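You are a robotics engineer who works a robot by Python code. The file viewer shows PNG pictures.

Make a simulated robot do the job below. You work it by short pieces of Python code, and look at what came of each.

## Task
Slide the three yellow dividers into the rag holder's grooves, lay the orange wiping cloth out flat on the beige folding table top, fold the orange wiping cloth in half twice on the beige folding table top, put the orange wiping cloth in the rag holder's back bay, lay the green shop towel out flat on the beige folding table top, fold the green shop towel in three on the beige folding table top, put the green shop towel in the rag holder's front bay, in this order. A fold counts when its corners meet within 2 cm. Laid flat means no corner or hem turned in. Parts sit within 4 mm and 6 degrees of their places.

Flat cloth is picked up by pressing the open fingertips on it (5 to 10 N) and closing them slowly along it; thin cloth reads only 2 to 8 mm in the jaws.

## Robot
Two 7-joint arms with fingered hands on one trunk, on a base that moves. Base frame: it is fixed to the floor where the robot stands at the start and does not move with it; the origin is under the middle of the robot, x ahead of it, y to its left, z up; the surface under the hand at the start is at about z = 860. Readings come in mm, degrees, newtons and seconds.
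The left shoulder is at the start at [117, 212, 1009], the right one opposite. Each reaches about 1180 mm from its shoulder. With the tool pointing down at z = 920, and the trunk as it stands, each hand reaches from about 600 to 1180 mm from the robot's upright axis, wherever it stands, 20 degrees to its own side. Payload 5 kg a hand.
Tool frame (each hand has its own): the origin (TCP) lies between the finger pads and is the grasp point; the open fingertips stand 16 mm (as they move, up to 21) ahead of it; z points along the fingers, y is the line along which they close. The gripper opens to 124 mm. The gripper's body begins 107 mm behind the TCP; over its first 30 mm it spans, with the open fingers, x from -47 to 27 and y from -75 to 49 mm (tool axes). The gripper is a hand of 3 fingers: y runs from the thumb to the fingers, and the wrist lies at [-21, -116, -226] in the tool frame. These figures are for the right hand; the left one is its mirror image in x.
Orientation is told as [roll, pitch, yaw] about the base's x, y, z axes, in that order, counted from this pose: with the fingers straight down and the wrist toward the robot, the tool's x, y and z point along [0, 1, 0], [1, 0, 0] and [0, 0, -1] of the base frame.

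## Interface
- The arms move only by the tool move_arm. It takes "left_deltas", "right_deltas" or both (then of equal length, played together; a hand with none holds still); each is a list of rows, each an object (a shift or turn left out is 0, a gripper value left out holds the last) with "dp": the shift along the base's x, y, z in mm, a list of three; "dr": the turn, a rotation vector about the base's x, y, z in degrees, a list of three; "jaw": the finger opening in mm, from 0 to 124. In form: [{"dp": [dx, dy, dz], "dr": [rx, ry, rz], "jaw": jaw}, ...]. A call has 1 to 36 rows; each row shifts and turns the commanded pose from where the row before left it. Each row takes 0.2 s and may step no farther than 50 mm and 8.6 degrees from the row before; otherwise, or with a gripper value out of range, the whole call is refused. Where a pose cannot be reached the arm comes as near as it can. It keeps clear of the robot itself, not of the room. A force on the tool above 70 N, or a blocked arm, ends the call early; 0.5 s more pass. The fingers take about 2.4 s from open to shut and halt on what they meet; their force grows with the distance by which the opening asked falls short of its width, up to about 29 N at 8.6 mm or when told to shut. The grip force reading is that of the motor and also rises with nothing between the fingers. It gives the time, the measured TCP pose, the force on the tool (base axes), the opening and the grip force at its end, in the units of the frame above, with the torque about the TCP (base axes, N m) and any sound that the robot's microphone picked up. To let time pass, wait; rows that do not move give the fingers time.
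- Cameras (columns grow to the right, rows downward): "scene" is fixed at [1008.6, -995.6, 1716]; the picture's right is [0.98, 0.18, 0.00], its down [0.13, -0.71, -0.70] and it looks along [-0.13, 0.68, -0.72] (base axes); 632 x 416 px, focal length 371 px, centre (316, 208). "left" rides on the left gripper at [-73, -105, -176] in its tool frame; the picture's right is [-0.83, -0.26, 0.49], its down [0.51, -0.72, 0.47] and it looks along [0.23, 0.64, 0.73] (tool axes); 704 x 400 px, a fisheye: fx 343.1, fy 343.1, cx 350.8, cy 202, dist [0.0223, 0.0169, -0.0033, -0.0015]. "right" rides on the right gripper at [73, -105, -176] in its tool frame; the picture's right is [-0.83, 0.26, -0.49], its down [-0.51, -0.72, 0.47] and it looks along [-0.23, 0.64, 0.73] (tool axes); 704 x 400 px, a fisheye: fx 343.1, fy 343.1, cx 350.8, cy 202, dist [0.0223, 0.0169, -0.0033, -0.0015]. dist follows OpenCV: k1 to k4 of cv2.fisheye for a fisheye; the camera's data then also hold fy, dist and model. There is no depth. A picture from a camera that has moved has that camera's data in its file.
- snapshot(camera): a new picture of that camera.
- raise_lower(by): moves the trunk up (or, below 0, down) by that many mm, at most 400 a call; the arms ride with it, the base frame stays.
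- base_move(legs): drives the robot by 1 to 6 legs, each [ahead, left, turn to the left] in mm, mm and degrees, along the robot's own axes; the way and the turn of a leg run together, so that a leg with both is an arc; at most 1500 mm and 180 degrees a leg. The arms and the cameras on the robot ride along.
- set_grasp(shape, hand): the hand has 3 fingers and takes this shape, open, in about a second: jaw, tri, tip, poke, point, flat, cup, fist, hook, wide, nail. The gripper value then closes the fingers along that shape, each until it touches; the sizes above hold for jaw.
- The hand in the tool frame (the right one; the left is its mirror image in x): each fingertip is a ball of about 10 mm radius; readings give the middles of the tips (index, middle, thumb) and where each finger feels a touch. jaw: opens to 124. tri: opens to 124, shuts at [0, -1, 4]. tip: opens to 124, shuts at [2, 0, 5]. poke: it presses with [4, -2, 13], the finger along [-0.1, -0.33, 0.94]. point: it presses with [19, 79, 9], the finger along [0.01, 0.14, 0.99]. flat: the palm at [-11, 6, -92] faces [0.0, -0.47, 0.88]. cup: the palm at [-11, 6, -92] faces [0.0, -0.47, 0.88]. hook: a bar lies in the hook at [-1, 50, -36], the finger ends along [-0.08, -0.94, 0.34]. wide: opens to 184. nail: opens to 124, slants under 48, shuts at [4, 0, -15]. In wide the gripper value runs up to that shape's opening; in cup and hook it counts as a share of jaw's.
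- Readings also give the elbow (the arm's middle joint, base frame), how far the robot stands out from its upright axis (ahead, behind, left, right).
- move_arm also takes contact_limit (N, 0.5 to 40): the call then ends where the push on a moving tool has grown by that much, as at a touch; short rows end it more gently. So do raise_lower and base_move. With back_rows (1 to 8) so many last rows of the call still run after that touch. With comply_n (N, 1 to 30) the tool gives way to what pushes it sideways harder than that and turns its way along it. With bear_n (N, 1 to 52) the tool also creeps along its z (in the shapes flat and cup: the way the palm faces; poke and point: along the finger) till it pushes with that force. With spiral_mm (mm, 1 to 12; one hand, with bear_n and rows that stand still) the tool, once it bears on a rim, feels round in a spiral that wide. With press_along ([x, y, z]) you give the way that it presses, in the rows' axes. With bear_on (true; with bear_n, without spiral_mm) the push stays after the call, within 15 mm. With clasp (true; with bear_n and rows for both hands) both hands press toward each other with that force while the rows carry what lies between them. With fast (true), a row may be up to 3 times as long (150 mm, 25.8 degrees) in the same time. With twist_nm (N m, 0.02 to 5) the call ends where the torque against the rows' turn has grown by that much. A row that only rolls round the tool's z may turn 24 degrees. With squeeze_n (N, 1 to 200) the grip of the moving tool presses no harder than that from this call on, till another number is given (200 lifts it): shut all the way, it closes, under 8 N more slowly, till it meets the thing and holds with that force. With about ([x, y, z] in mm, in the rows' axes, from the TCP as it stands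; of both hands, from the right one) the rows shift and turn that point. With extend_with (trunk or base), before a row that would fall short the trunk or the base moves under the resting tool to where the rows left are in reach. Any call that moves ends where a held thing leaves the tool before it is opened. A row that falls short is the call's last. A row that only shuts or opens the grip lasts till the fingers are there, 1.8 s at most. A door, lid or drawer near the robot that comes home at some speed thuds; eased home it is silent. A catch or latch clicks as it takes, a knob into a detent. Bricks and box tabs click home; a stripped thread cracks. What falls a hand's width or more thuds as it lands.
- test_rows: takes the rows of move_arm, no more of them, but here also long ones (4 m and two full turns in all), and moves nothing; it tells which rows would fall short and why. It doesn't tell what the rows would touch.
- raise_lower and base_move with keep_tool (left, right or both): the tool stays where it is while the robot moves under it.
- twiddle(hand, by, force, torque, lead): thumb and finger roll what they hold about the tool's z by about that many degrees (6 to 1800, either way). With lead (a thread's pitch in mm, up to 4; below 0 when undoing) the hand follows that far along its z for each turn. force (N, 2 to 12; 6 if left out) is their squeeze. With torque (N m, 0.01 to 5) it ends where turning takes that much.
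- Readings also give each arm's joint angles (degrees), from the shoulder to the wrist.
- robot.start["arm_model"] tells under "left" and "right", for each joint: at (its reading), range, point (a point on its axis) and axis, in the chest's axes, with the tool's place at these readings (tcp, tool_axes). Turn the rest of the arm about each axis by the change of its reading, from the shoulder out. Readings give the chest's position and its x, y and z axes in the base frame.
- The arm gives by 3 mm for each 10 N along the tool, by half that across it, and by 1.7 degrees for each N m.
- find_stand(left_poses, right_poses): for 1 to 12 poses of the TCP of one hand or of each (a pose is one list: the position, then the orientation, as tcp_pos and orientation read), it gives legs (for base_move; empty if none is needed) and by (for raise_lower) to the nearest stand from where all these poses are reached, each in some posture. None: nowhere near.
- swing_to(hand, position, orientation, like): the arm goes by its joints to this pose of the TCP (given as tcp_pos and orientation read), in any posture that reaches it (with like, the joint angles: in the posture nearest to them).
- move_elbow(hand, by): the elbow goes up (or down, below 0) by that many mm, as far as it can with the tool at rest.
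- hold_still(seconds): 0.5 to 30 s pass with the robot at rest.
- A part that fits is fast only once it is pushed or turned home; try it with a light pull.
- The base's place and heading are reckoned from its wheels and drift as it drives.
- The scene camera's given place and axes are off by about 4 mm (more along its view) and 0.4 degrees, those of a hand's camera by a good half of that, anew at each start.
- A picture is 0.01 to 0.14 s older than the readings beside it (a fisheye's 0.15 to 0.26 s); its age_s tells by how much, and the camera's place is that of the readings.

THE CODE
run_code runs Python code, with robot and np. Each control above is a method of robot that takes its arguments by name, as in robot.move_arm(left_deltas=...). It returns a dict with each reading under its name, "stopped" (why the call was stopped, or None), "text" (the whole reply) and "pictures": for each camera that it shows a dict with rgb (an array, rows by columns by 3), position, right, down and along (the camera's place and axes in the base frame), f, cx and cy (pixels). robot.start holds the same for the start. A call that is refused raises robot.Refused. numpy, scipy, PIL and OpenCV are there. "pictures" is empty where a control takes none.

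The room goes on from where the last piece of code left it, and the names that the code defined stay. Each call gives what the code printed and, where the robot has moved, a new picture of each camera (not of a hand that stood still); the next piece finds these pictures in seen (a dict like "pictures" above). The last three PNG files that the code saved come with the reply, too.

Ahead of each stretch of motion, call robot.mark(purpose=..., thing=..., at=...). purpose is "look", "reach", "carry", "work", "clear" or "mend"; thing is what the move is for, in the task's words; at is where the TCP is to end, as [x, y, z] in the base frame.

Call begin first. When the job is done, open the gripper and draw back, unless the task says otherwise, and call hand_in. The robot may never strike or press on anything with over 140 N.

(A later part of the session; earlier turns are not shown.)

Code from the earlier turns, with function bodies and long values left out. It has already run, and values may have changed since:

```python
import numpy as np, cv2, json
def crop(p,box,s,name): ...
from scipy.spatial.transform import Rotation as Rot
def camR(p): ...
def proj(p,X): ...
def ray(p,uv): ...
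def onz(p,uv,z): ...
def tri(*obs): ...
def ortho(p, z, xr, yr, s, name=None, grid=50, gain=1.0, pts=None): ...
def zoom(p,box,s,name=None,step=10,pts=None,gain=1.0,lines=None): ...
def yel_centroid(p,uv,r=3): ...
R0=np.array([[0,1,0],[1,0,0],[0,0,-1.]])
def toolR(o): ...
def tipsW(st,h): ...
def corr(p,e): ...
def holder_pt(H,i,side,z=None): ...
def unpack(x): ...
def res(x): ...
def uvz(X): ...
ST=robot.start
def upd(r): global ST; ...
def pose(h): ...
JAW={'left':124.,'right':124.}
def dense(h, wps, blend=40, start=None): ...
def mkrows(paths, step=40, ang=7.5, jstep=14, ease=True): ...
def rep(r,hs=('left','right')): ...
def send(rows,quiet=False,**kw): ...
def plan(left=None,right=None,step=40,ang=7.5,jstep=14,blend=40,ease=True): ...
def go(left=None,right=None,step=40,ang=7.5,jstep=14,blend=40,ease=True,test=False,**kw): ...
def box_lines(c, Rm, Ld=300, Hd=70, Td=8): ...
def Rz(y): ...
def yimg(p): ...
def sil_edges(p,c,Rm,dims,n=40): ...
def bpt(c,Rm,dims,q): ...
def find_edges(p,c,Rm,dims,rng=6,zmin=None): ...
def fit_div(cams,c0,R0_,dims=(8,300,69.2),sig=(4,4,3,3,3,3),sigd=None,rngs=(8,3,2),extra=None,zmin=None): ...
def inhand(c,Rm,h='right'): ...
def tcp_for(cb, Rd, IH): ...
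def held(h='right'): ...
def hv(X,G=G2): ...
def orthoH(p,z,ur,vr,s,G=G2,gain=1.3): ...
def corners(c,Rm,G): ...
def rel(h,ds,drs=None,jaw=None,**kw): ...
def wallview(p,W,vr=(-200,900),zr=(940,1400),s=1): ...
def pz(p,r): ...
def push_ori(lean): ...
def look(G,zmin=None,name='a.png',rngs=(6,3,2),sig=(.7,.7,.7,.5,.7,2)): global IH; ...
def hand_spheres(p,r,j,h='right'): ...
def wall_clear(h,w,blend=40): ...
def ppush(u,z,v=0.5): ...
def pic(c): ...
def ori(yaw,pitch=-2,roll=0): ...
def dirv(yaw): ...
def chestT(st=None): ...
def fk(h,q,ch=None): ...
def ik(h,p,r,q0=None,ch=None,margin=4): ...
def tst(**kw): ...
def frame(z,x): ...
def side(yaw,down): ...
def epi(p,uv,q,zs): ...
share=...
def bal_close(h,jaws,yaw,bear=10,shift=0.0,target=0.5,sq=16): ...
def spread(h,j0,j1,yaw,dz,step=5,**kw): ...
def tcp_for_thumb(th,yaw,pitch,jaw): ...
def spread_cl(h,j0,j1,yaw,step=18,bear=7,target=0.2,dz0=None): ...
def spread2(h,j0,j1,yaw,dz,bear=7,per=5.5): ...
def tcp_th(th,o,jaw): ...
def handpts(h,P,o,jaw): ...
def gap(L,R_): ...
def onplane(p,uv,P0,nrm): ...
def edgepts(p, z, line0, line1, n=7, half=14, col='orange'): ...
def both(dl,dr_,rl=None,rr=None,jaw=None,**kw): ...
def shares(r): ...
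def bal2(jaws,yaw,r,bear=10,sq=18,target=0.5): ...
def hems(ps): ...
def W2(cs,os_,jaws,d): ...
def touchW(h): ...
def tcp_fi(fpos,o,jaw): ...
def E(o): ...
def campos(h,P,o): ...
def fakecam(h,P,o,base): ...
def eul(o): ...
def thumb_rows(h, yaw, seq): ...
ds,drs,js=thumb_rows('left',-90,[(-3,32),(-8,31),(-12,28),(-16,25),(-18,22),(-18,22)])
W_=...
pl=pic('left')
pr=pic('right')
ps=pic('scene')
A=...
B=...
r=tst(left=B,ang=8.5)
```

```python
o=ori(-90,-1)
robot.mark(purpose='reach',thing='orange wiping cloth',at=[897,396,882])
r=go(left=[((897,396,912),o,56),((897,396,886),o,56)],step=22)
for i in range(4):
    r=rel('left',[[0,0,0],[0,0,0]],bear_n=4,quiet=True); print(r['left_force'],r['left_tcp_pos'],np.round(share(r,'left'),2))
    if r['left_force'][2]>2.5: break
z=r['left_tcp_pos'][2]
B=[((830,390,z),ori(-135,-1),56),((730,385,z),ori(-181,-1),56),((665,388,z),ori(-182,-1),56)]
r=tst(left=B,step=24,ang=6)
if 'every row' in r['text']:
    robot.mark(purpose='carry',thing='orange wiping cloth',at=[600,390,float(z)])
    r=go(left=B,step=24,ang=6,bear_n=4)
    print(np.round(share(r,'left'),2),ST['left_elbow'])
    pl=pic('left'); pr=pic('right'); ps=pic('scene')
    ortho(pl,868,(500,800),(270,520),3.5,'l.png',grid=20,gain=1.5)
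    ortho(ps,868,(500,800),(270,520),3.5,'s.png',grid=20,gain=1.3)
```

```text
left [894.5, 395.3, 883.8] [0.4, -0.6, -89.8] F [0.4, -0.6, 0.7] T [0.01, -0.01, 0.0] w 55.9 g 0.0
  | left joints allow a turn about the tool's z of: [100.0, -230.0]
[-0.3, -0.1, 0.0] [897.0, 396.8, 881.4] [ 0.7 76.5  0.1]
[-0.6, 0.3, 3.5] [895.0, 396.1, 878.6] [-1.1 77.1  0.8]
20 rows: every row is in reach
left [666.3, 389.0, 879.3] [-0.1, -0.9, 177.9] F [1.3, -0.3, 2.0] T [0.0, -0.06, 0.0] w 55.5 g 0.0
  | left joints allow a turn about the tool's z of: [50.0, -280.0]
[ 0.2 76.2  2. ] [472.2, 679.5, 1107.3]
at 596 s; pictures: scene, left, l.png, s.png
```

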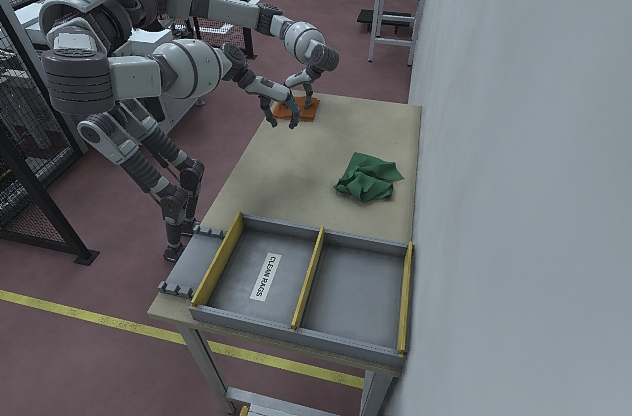

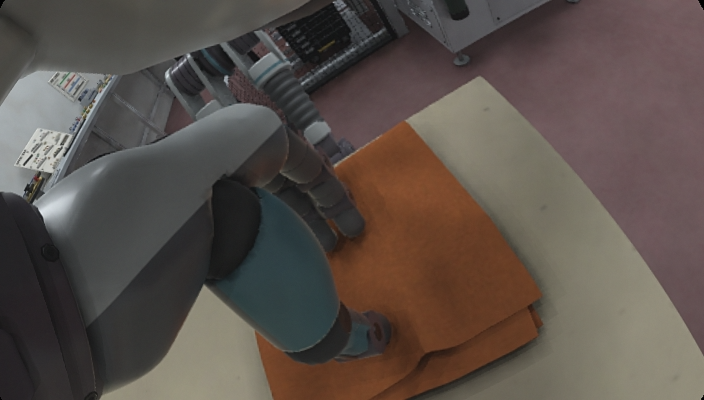

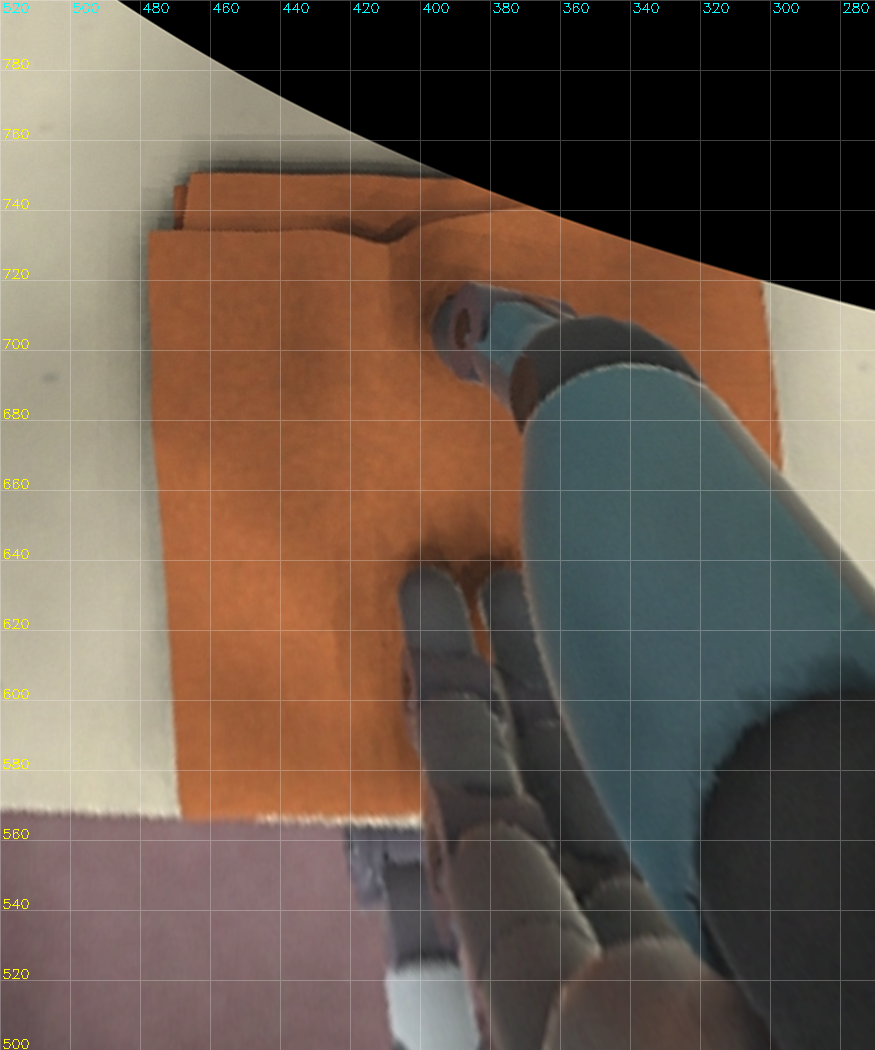

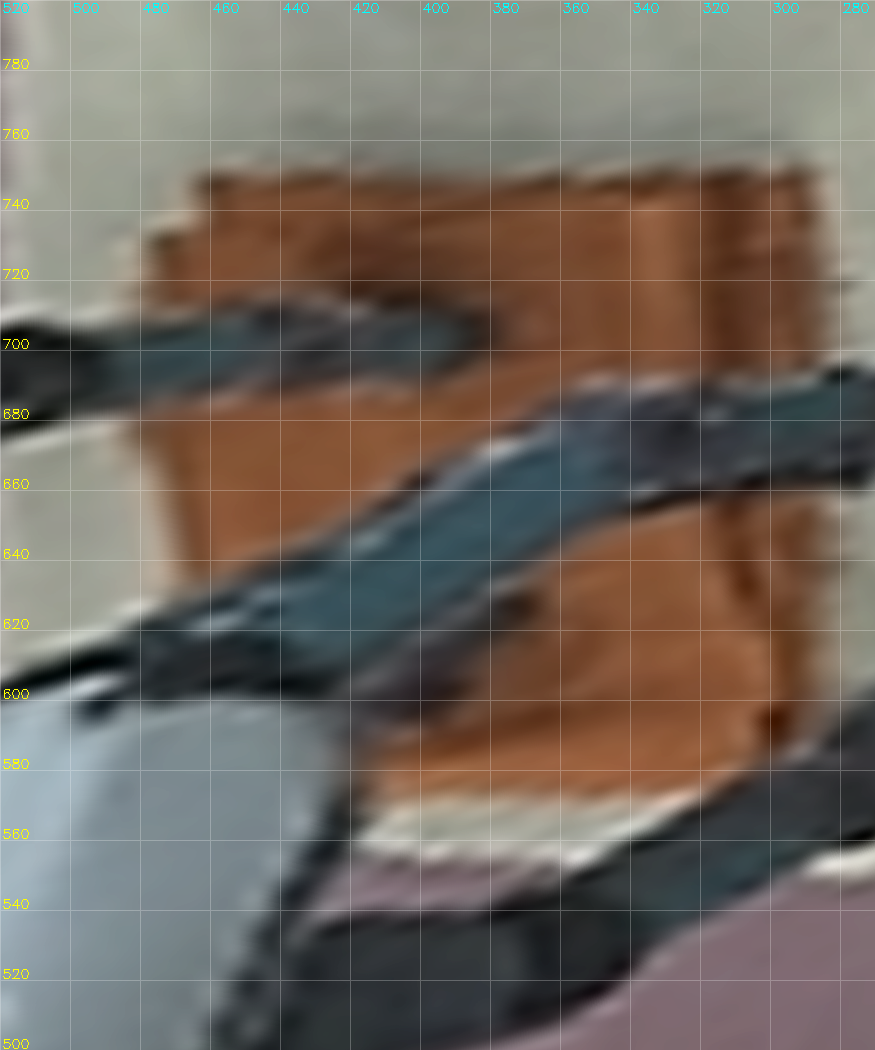

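```python
robot.mark(purpose='carry',thing='orange wiping cloth',at=[610,391,879])
r=rel('left',[[-6,0,0],[-14,1,0],[-16,1,0],[-14,0,0],[-6,0,0],[0,0,0]],bear_n=4)
yw=-182.4
W_=[((608,391,905),ori(yw,2),58),((560,393,915),ori(yw,14),66),((528,394,895),ori(yw,28),72),((524,394,875),ori(yw,33),72)]
for P,o,j in W_:
    M=o.as_matrix()@R0; print('fingers',(np.array(P)+M@[0,j/2+10,5.5]).round(),'thumb',(np.array(P)+M@[0,-j/2-10,4]).round())
r=tst(left=W_,step=20)
if 'every row' in r['text']:
    robot.mark(purpose='reach',thing='orange wiping cloth',at=[545,394,868])
    r=go(left=W_,step=20,blend=20)
    r=robot.hold_still(seconds=0.5); upd(r)
    print(tipsW(ST,'left'),ST['left_elbow'])
    pl=pic('left'); pr=pic('right'); ps=pic('scene')
    ortho(pl,862,(450,720),(270,520),3.5,'l.png',grid=20,gain=1.5)
    zoom(ps,(240,70,330,140),11,'s.png',gain=1.4)
```

```text
left [609.9, 389.6, 877.7] [0.0, -1.0, 177.7] F [1.2, -0.3, 3.5] T [0.0, -0.1, -0.02] w 56.4 g 0.0
  | left joints allow a turn about the tool's z of: [60.0, -270.0]
fingers [569. 393. 898.] thumb [647. 389. 902.]
fingers [520. 395. 899.] thumb [603. 391. 922.]
fingers [490. 396. 869.] thumb [570. 392. 913.]
fingers [488. 395. 845.] thumb [565. 392. 897.]
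8 rows: every row is in reach
left [521.9, 396.0, 875.4] [-0.3, 32.6, 177.4] F [0.3, -0.7, 0.2] T [0.03, 0.0, -0.03] w 70.3 g 0.0
  | left joints allow a turn about the tool's z of: [110.0, -120.0]
[[486.5 406.9 847. ]
 [484.6 381.6 846.9]
 [562.9 394.  897. ]] [369.2, 797.9, 1146.7]
at 600 s; pictures: scene, left, l.png, s.png
```

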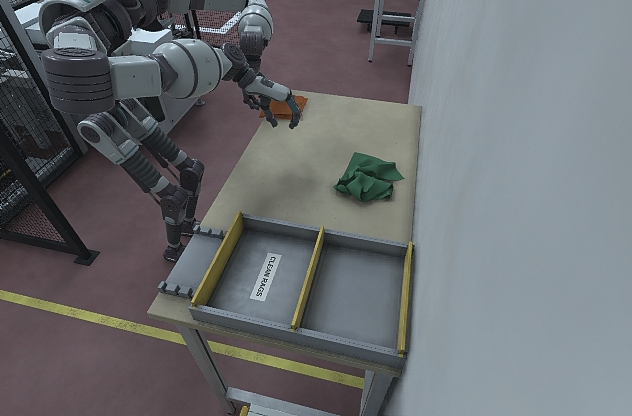

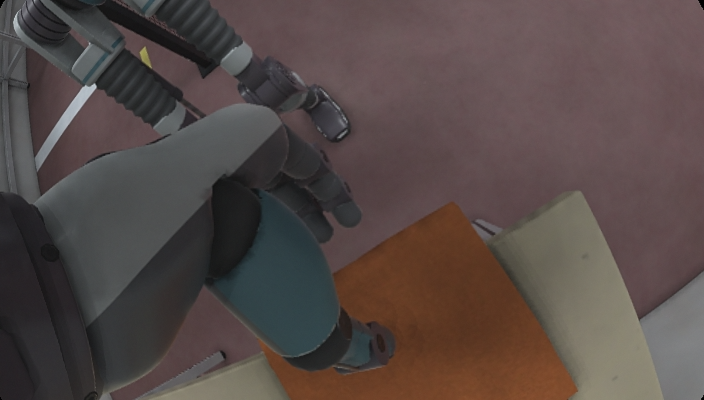

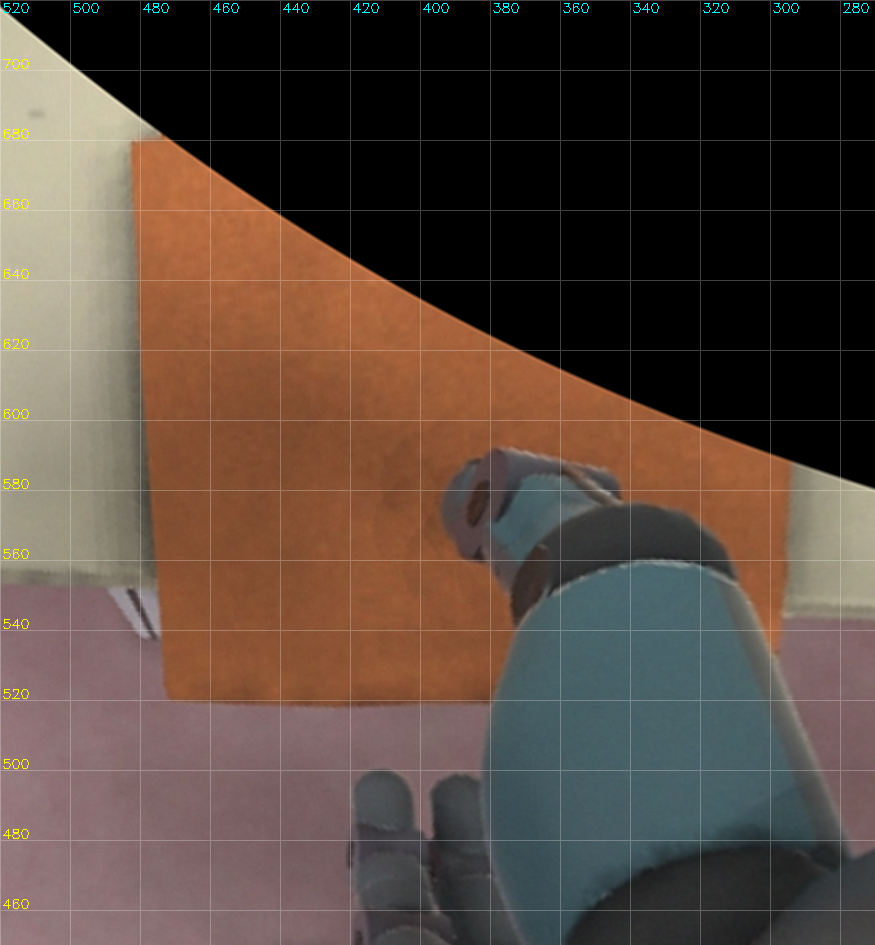

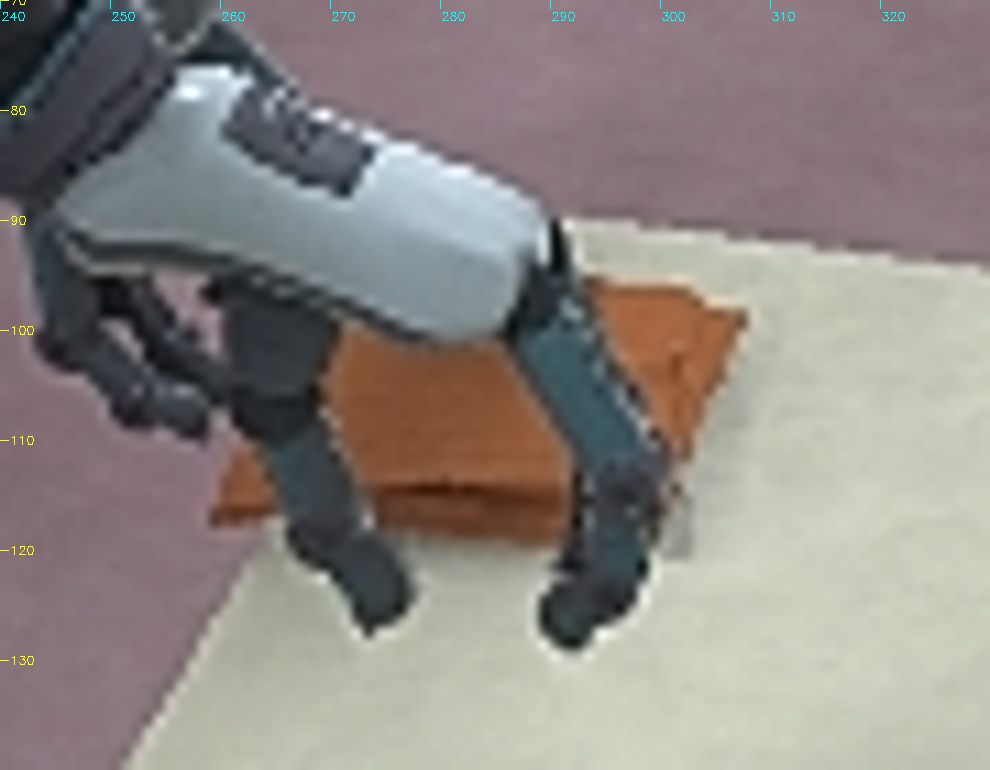

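```python
def from_tips(th,fi,yaw):
    # pose with the thumb's tip at th and the fingers' mean tip at fi (3D)
    th=np.array(th,float); fi=np.array(fi,float); d=fi-th; s=np.linalg.norm(d)
    pit=np.degrees(np.arcsin(-d[2]/s))-np.degrees(np.arcsin(1.5/s)); j=max(0,s-20.3); o=ori(yaw,pit)
    return (tcp_th(th,o,j),o,j)
y0=394
W_=[from_tips((572,y0,890),(510,y0+2,836),yw),from_tips((575,y0,877),(530,y0+2,838),yw),from_tips((563,y0,877),(534,y0+1,852),yw)]
for P,o,j in W_: print(P.round(1),o.as_euler('xyz',degrees=True).round(1),round(j,1))
r=tst(left=W_,step=10,jstep=6)
if 'every row' in r['text']:
    r=go(left=W_,step=10,jstep=6,blend=4,squeeze_n=16)
    r=robot.hold_still(seconds=0.5); upd(r)
    print(tipsW(ST,'left'),touchW('left'))
    pl=pic('left'); ps=pic('scene')
    zoom(pl,(240,140,560,400),3.5,'l.png',gain=1.7)
    zoom(ps,(240,70,330,140),11,'s.png',gain=1.4)
```

```text
[538.1 395.4 866.7] [  0.   40.  177.6] 61.9
[549.6 395.1 861.3] [  0.   39.4 177.6] 39.3
[545.7 394.7 868.3] [  0.   38.5 177.6] 18.0
11 rows: every row is in reach
left [547.6, 392.9, 866.6] [0.1, 39.1, 177.6] F [0.6, 0.5, 5.1] T [-0.01, -0.08, 0.02] w 20.2 g 9.9
  | left joints allow a turn about the tool's z of: [110.0, -260.0]
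[[540.6 404.7 856.5]
 [536.4 378.8 854.5]
 [560.9 396.1 875.4]] [None, None, None]
at 603 s; pictures: scene, left, l.png, s.png
```

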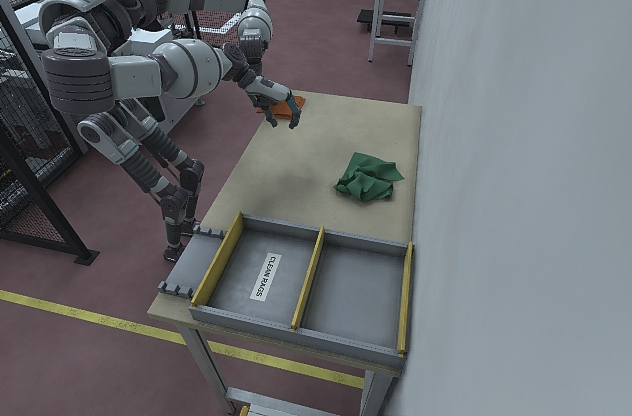

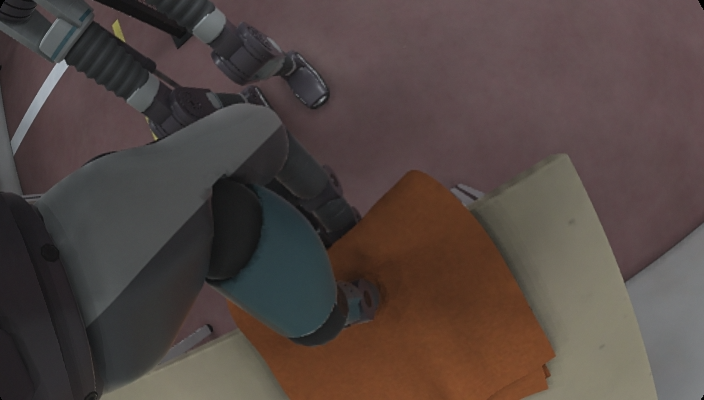

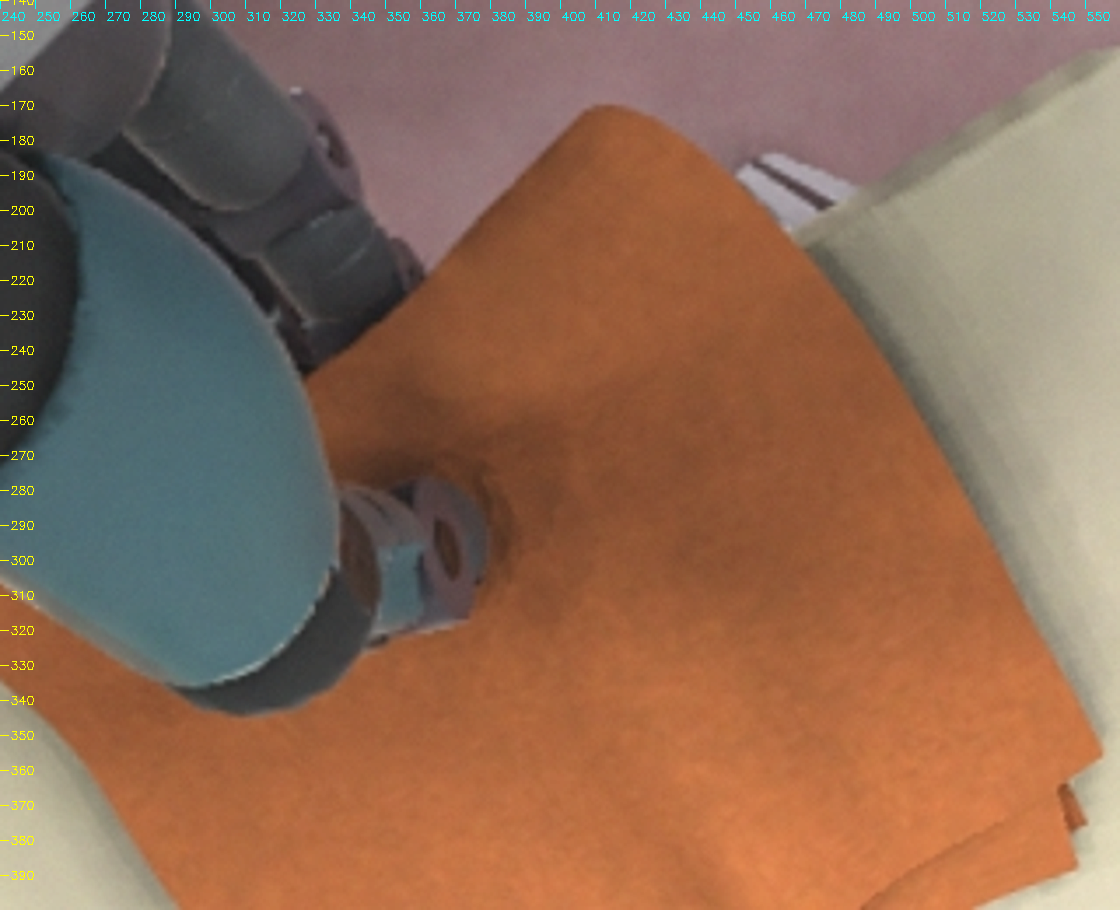

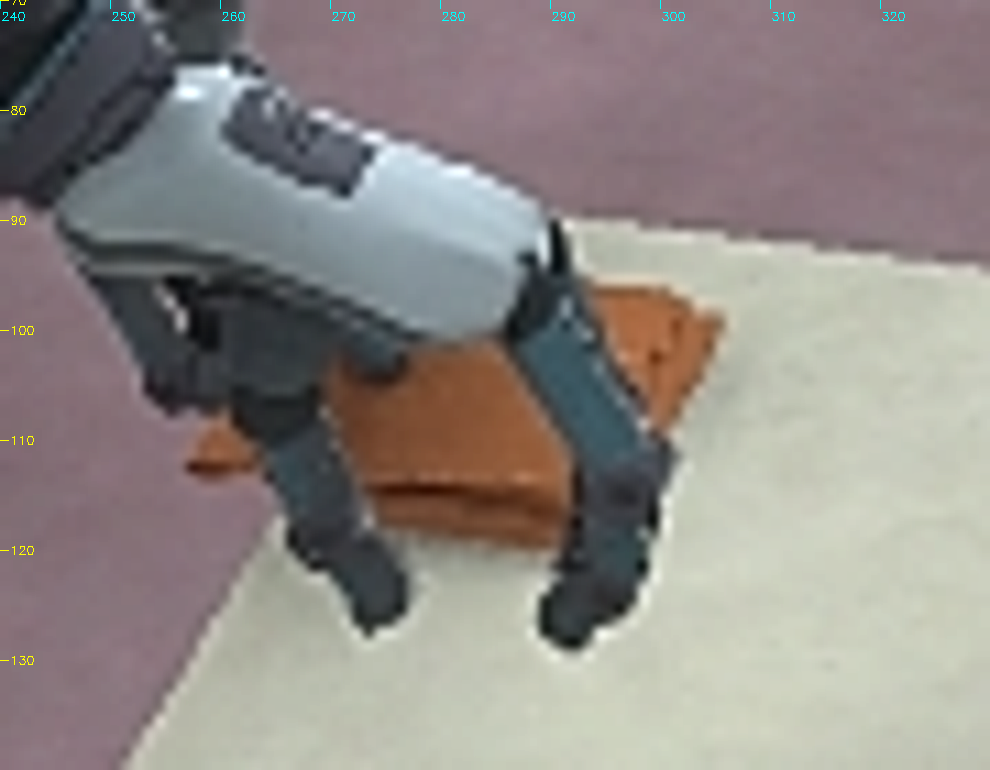

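```python
r=rel('left',[[-2,0,2],[-2,0,2],[-1,0,2],[0,0,1],[0,0,0],[0,0,0]],jaw=[13,8,3,0,0,0],squeeze_n=16)
print(tipsW(ST,'left'))
pl=pic('left'); zoom(pl,(240,140,560,400),3,'l0.png',gain=1.7)
if 6.5<r['left_width']<15:
    robot.mark(purpose='carry',thing='orange wiping cloth',at=[680,380,1075])
    W_=[((548,393,900),ori(yw,35),0),((590,392,970),ori(yw,20),0),((635,390,1035),ori(yw+6,6),0),((680,385,1070),ori(yw+25,0),0)]
    r=tst(left=W_,step=22)
    if 'every row' in r['text']:
        r=go(left=W_,step=22)
        pl=pic('left'); ps=pic('scene'); pr=pic('right')
        zoom(pl,(200,120,560,400),3,'l.png',gain=1.7)
        zoom(ps,(260,40,350,130),9,'s.png',gain=1.4)
```

```text
left [542.3, 392.8, 874.0] [0.1, 38.9, 177.7] F [0.4, -0.5, 0.1] T [-0.01, 0.0, 0.01] w 11.8 g 16.3
  | left joints allow a turn about the tool's z of: [110.0, -170.0]
[[537.3 400.6 864.2]
 [532.4 377.1 862.4]
 [553.7 394.1 879.7]]
13 rows: every row is in reach
left [681.8, 384.3, 1070.8] [0.0, 0.0, -157.3] F [-0.3, -0.9, -1.3] T [-0.02, -0.01, 0.0] w 11.0 g 15.9
  | left joints allow a turn about the tool's z of: [80.0, -260.0]
at 608 s; pictures: scene, left, l0.png, l.png, s.png
```

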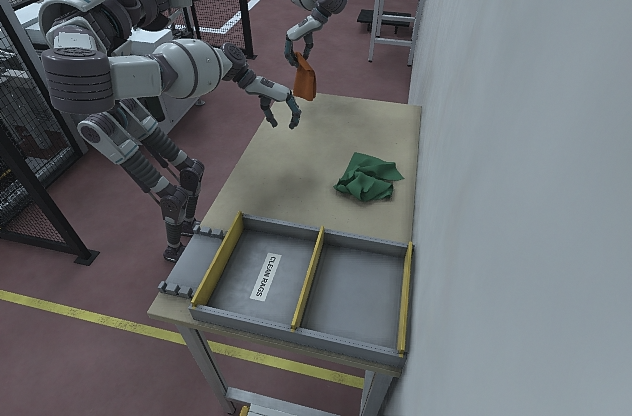

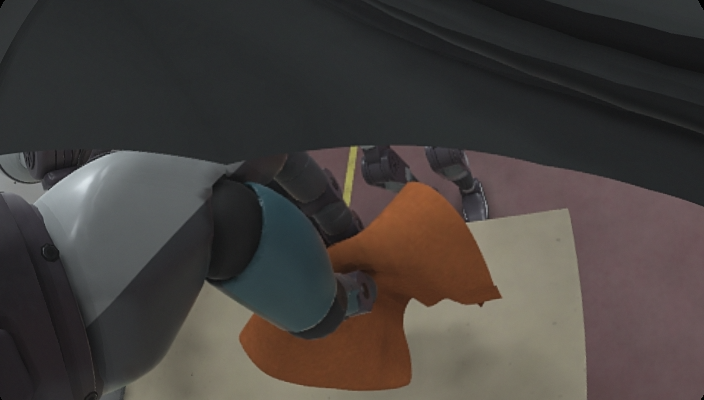

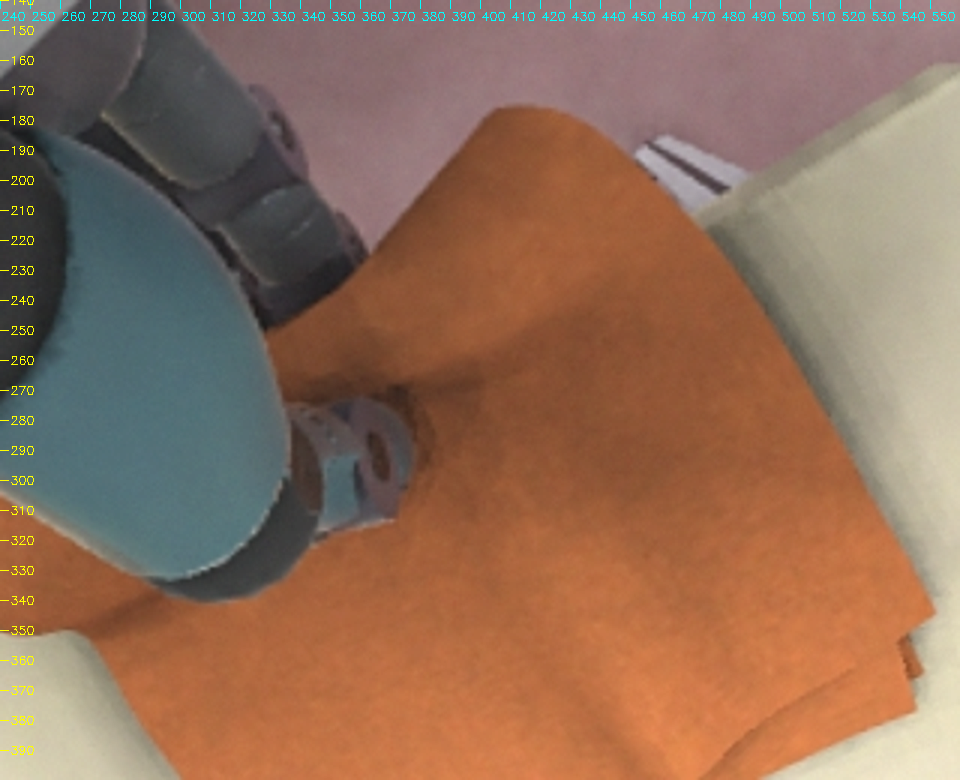

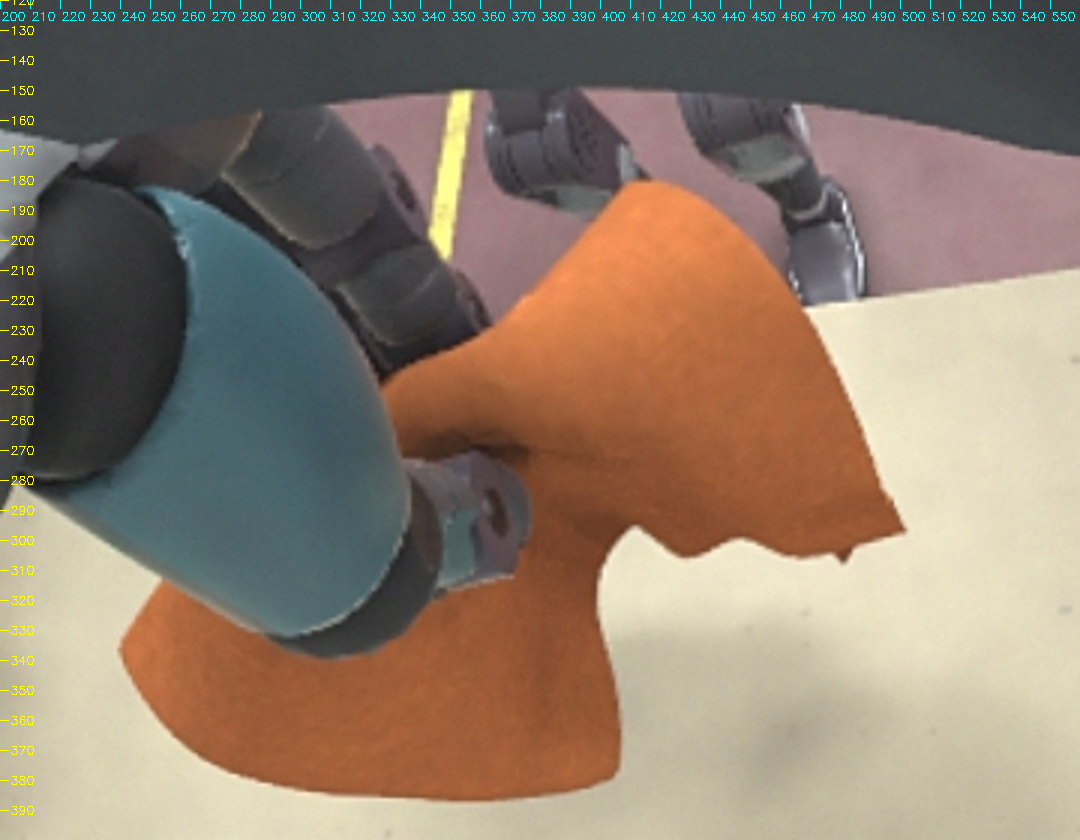

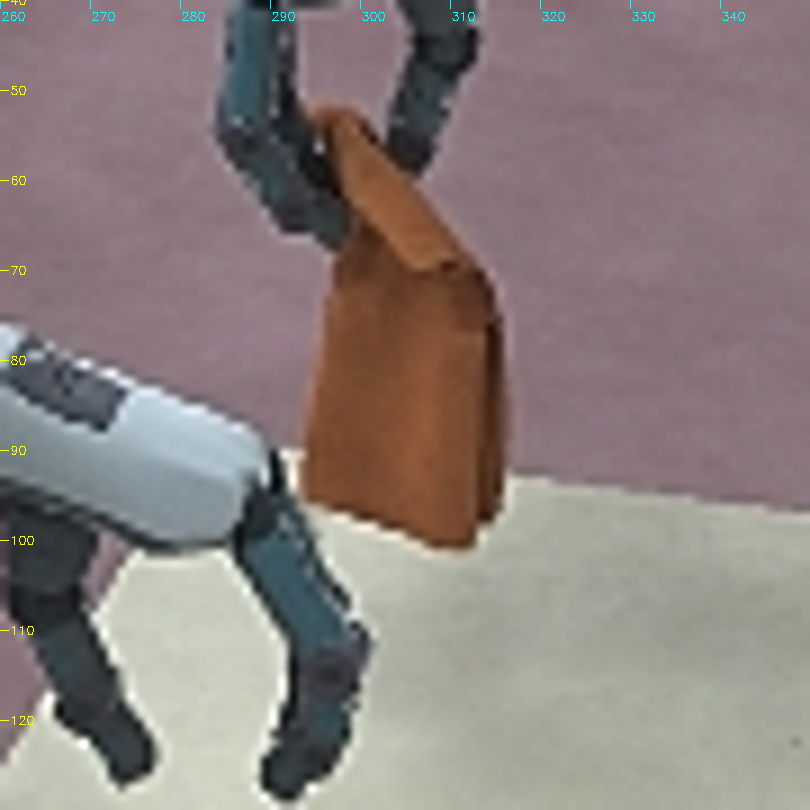

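```python
B0=np.array(ST['robot x, y, heading'],float)
def to_now(P,o,stand,b0=None):
    b0=np.array(ST['robot x, y, heading'],float) if b0 is None else b0
    Rr=Rot.from_euler('z',b0[2]-stand[2],degrees=True)
    return (Rr.apply(np.array(P,float)-[stand[0],stand[1],0])+[b0[0],b0[1],0], Rr*o)
def bayx(y,xc=1004): return xc+0.047*(y+472)
yb=-92.7
LAY=[((bayx(-250),-250,1110),ori(yb,0)),((bayx(-270),-270,1022),ori(yb,0)),((bayx(-340),-340,1005),ori(yb,6)),((bayx(-390),-390,965),ori(yb,16)),((bayx(-430),-430,932),ori(yb,26)),((bayx(-470),-470,908),ori(yb,33)),((bayx(-505),-505,899),ori(yb,35)),((bayx(-540),-540,905),ori(yb,10))]
for stand in [(150,-250,-25),(120,-200,-30),(150,-300,-20)]:
    WL=[to_now(P,o,stand)+(0,) for P,o in LAY]
    PR,oR=to_now((720,-620,1070),ori(5,-8),stand)
    print(stand,WL[0][0].round(),WL[-1][0].round(),PR.round())
    r=tst(left=WL,right=[(PR,oR,44)]*len(WL),step=45,ang=8.5)
```

```text
(150, -250, -25) [ 818.  576. 1110.] [930. 308. 905.] [ 710.  115. 1070.]
23 rows: every row is in reach
(120, -200, -30) [ 834.  615. 1110.] [969. 358. 905.] [ 767.  147. 1070.]
24 rows: every row is in reach
(150, -300, -20) [ 830.  553. 1110.] [918. 277. 905.] [ 683.  104. 1070.]
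22 rows: every row is in reach
at 609 s; pictures: scene
```

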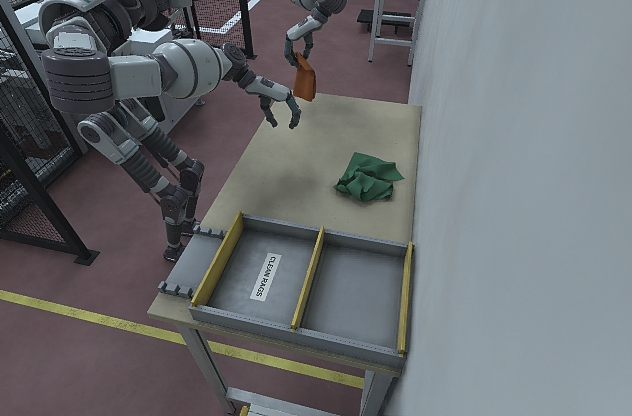

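```python
stand=(120,-200,-30)
PR,oR=to_now((720,-620,1070),ori(5,-8),stand)
WL=[((780,480,1110),ori(-63,0),0)]
r=tst(left=WL,right=[(PR,oR,44)],ang=7)
if 'every row' in r['text']:
    robot.mark(purpose='carry',thing='orange wiping cloth',at=[1015,-250,1110])
    r=go(left=WL,right=[(PR,oR,44)],ang=7)
    r=upd(robot.base_move(legs=[[185,-374,-30.4]])); rep(r,['left','right'])
    print(ST['robot x, y, heading'],r.get('stopped'))
    ps=pic('scene'); pl=pic('left'); pr=pic('right')
```

```text
15 rows: every row is in reach
left [778.6, 483.1, 1107.6] [-0.3, 0.1, -62.9] F [0.0, 0.7, 0.6] T [0.02, -0.05, 0.0] w 9.5 g 15.7
right [765.1, 145.0, 1071.1] [0.0, -7.8, 35.3] F [0.3, -0.3, -0.6] T [0.04, -0.01, -0.02] w 42.7 g 0.1
  | left joints allow a turn about the tool's z of: [140.0, -190.0] / right joints allow a turn about the tool's z of: [330.0, -20.0]
left [896.9, -344.1, 1106.3] [-0.2, -0.3, -93.0] F [1.4, 0.8, -0.6] T [0.0, 0.01, -0.01] w 9.1 g 15.8
right [718.4, -628.0, 1070.9] [-0.1, -7.8, 5.3] F [0.0, -0.3, -0.1] T [0.0, 0.0, 0.0] w 42.7 g 0.1
[120.8, -208.9, -29.8] None
at 617 s; pictures: scene, right, left
```

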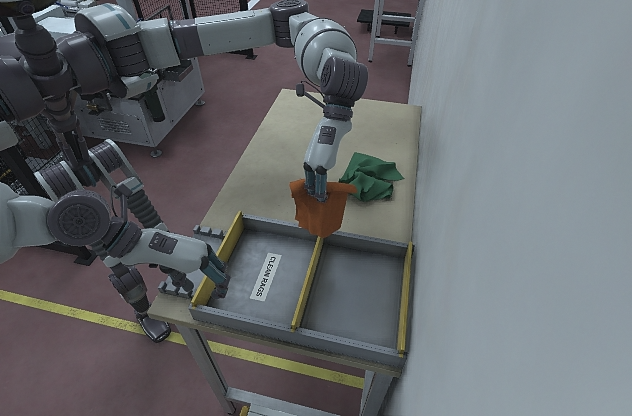

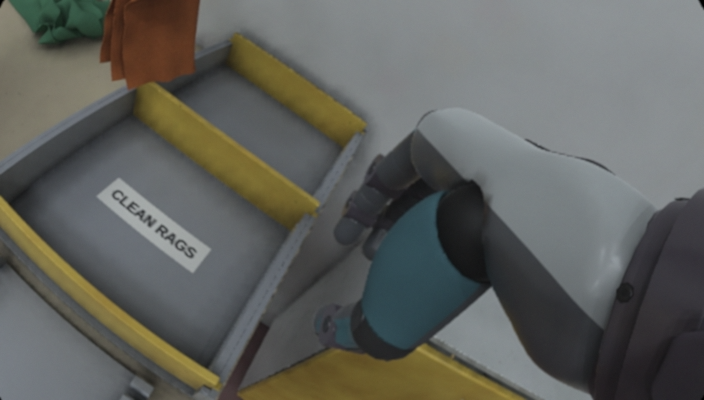

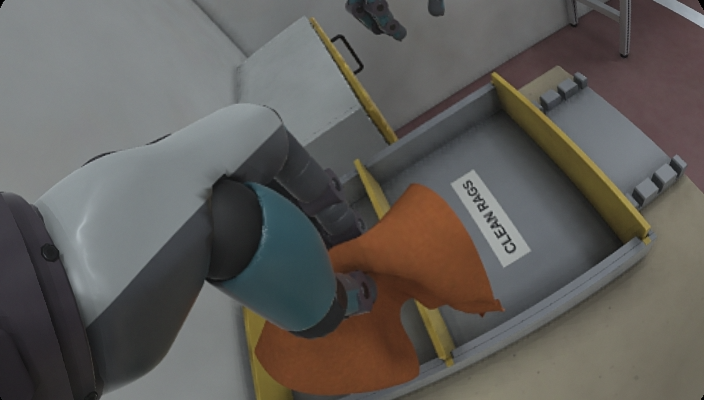

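```python
ortho(pr,936,(600,1200),(-680,-260),1.8,'r.png',grid=20,gain=1.4)
ortho(pl,936,(600,1200),(-680,-260),1.8,'l.png',grid=20,gain=1.4)
ortho(pr,918.4,(600,1200),(-680,-260),1.8,'r2.png',grid=20,gain=1.4)
```

```text
at 617 s; pictures: r.png, l.png, r2.png
```

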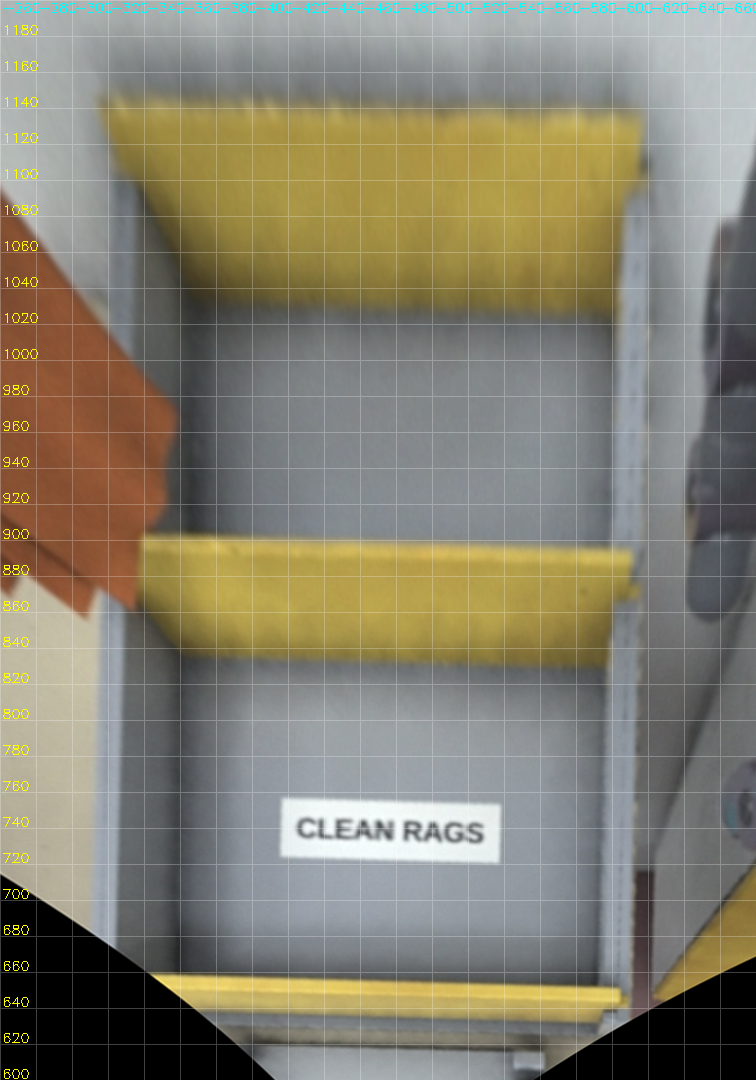

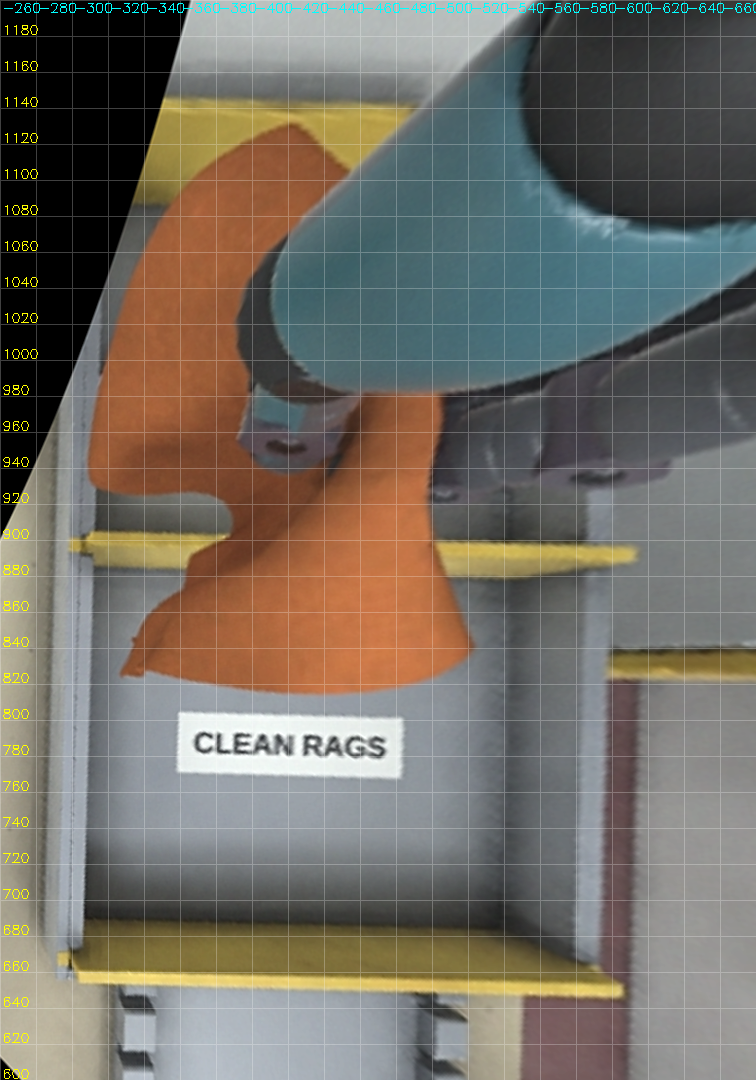

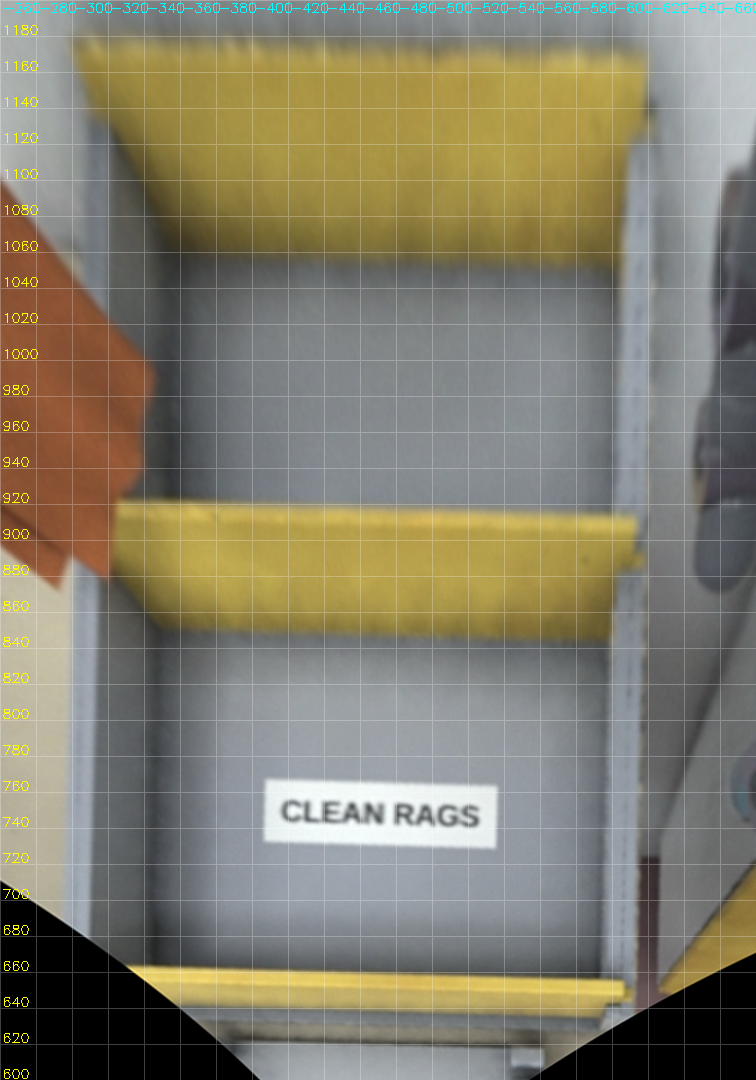

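```python
yb=-91.7
def bayx(y,xc=1009): return xc+0.03*(y+462)
W_=[((985,-250,1090),ori(yb,0),0),((bayx(-225),-222,1040),ori(yb,0),0),((bayx(-245),-245,1005),ori(yb,0),0),((bayx(-290),-290,975),ori(yb,4),0),((bayx(-335),-335,958),ori(yb,10),0)]
r=tst(left=W_,step=24)
if 'every row' in r['text']:
    robot.mark(purpose='carry',thing='orange wiping cloth',at=[1008,-500,899])
    r=go(left=W_,step=24,blend=20)
    pl=pic('left'); ps=pic('scene'); pr=pic('right')
    zoom(pl,(200,120,560,400),3,'l.png',gain=1.6)
    zoom(ps,(310,170,420,280),8,'s.png',gain=1.4)
    zoom(pr,(100,0,300,130),5,'r.png',gain=1.5)
```

```text
16 rows: every row is in reach
left [1013.1, -336.3, 958.6] [0.4, 10.2, -91.6] F [0.8, -0.8, 0.0] T [0.02, 0.0, -0.01] w 9.2 g 15.5
  | left joints allow a turn about the tool's z of: [90.0, -220.0]
at 623 s; pictures: scene, left, l.png, s.png, r.png
```

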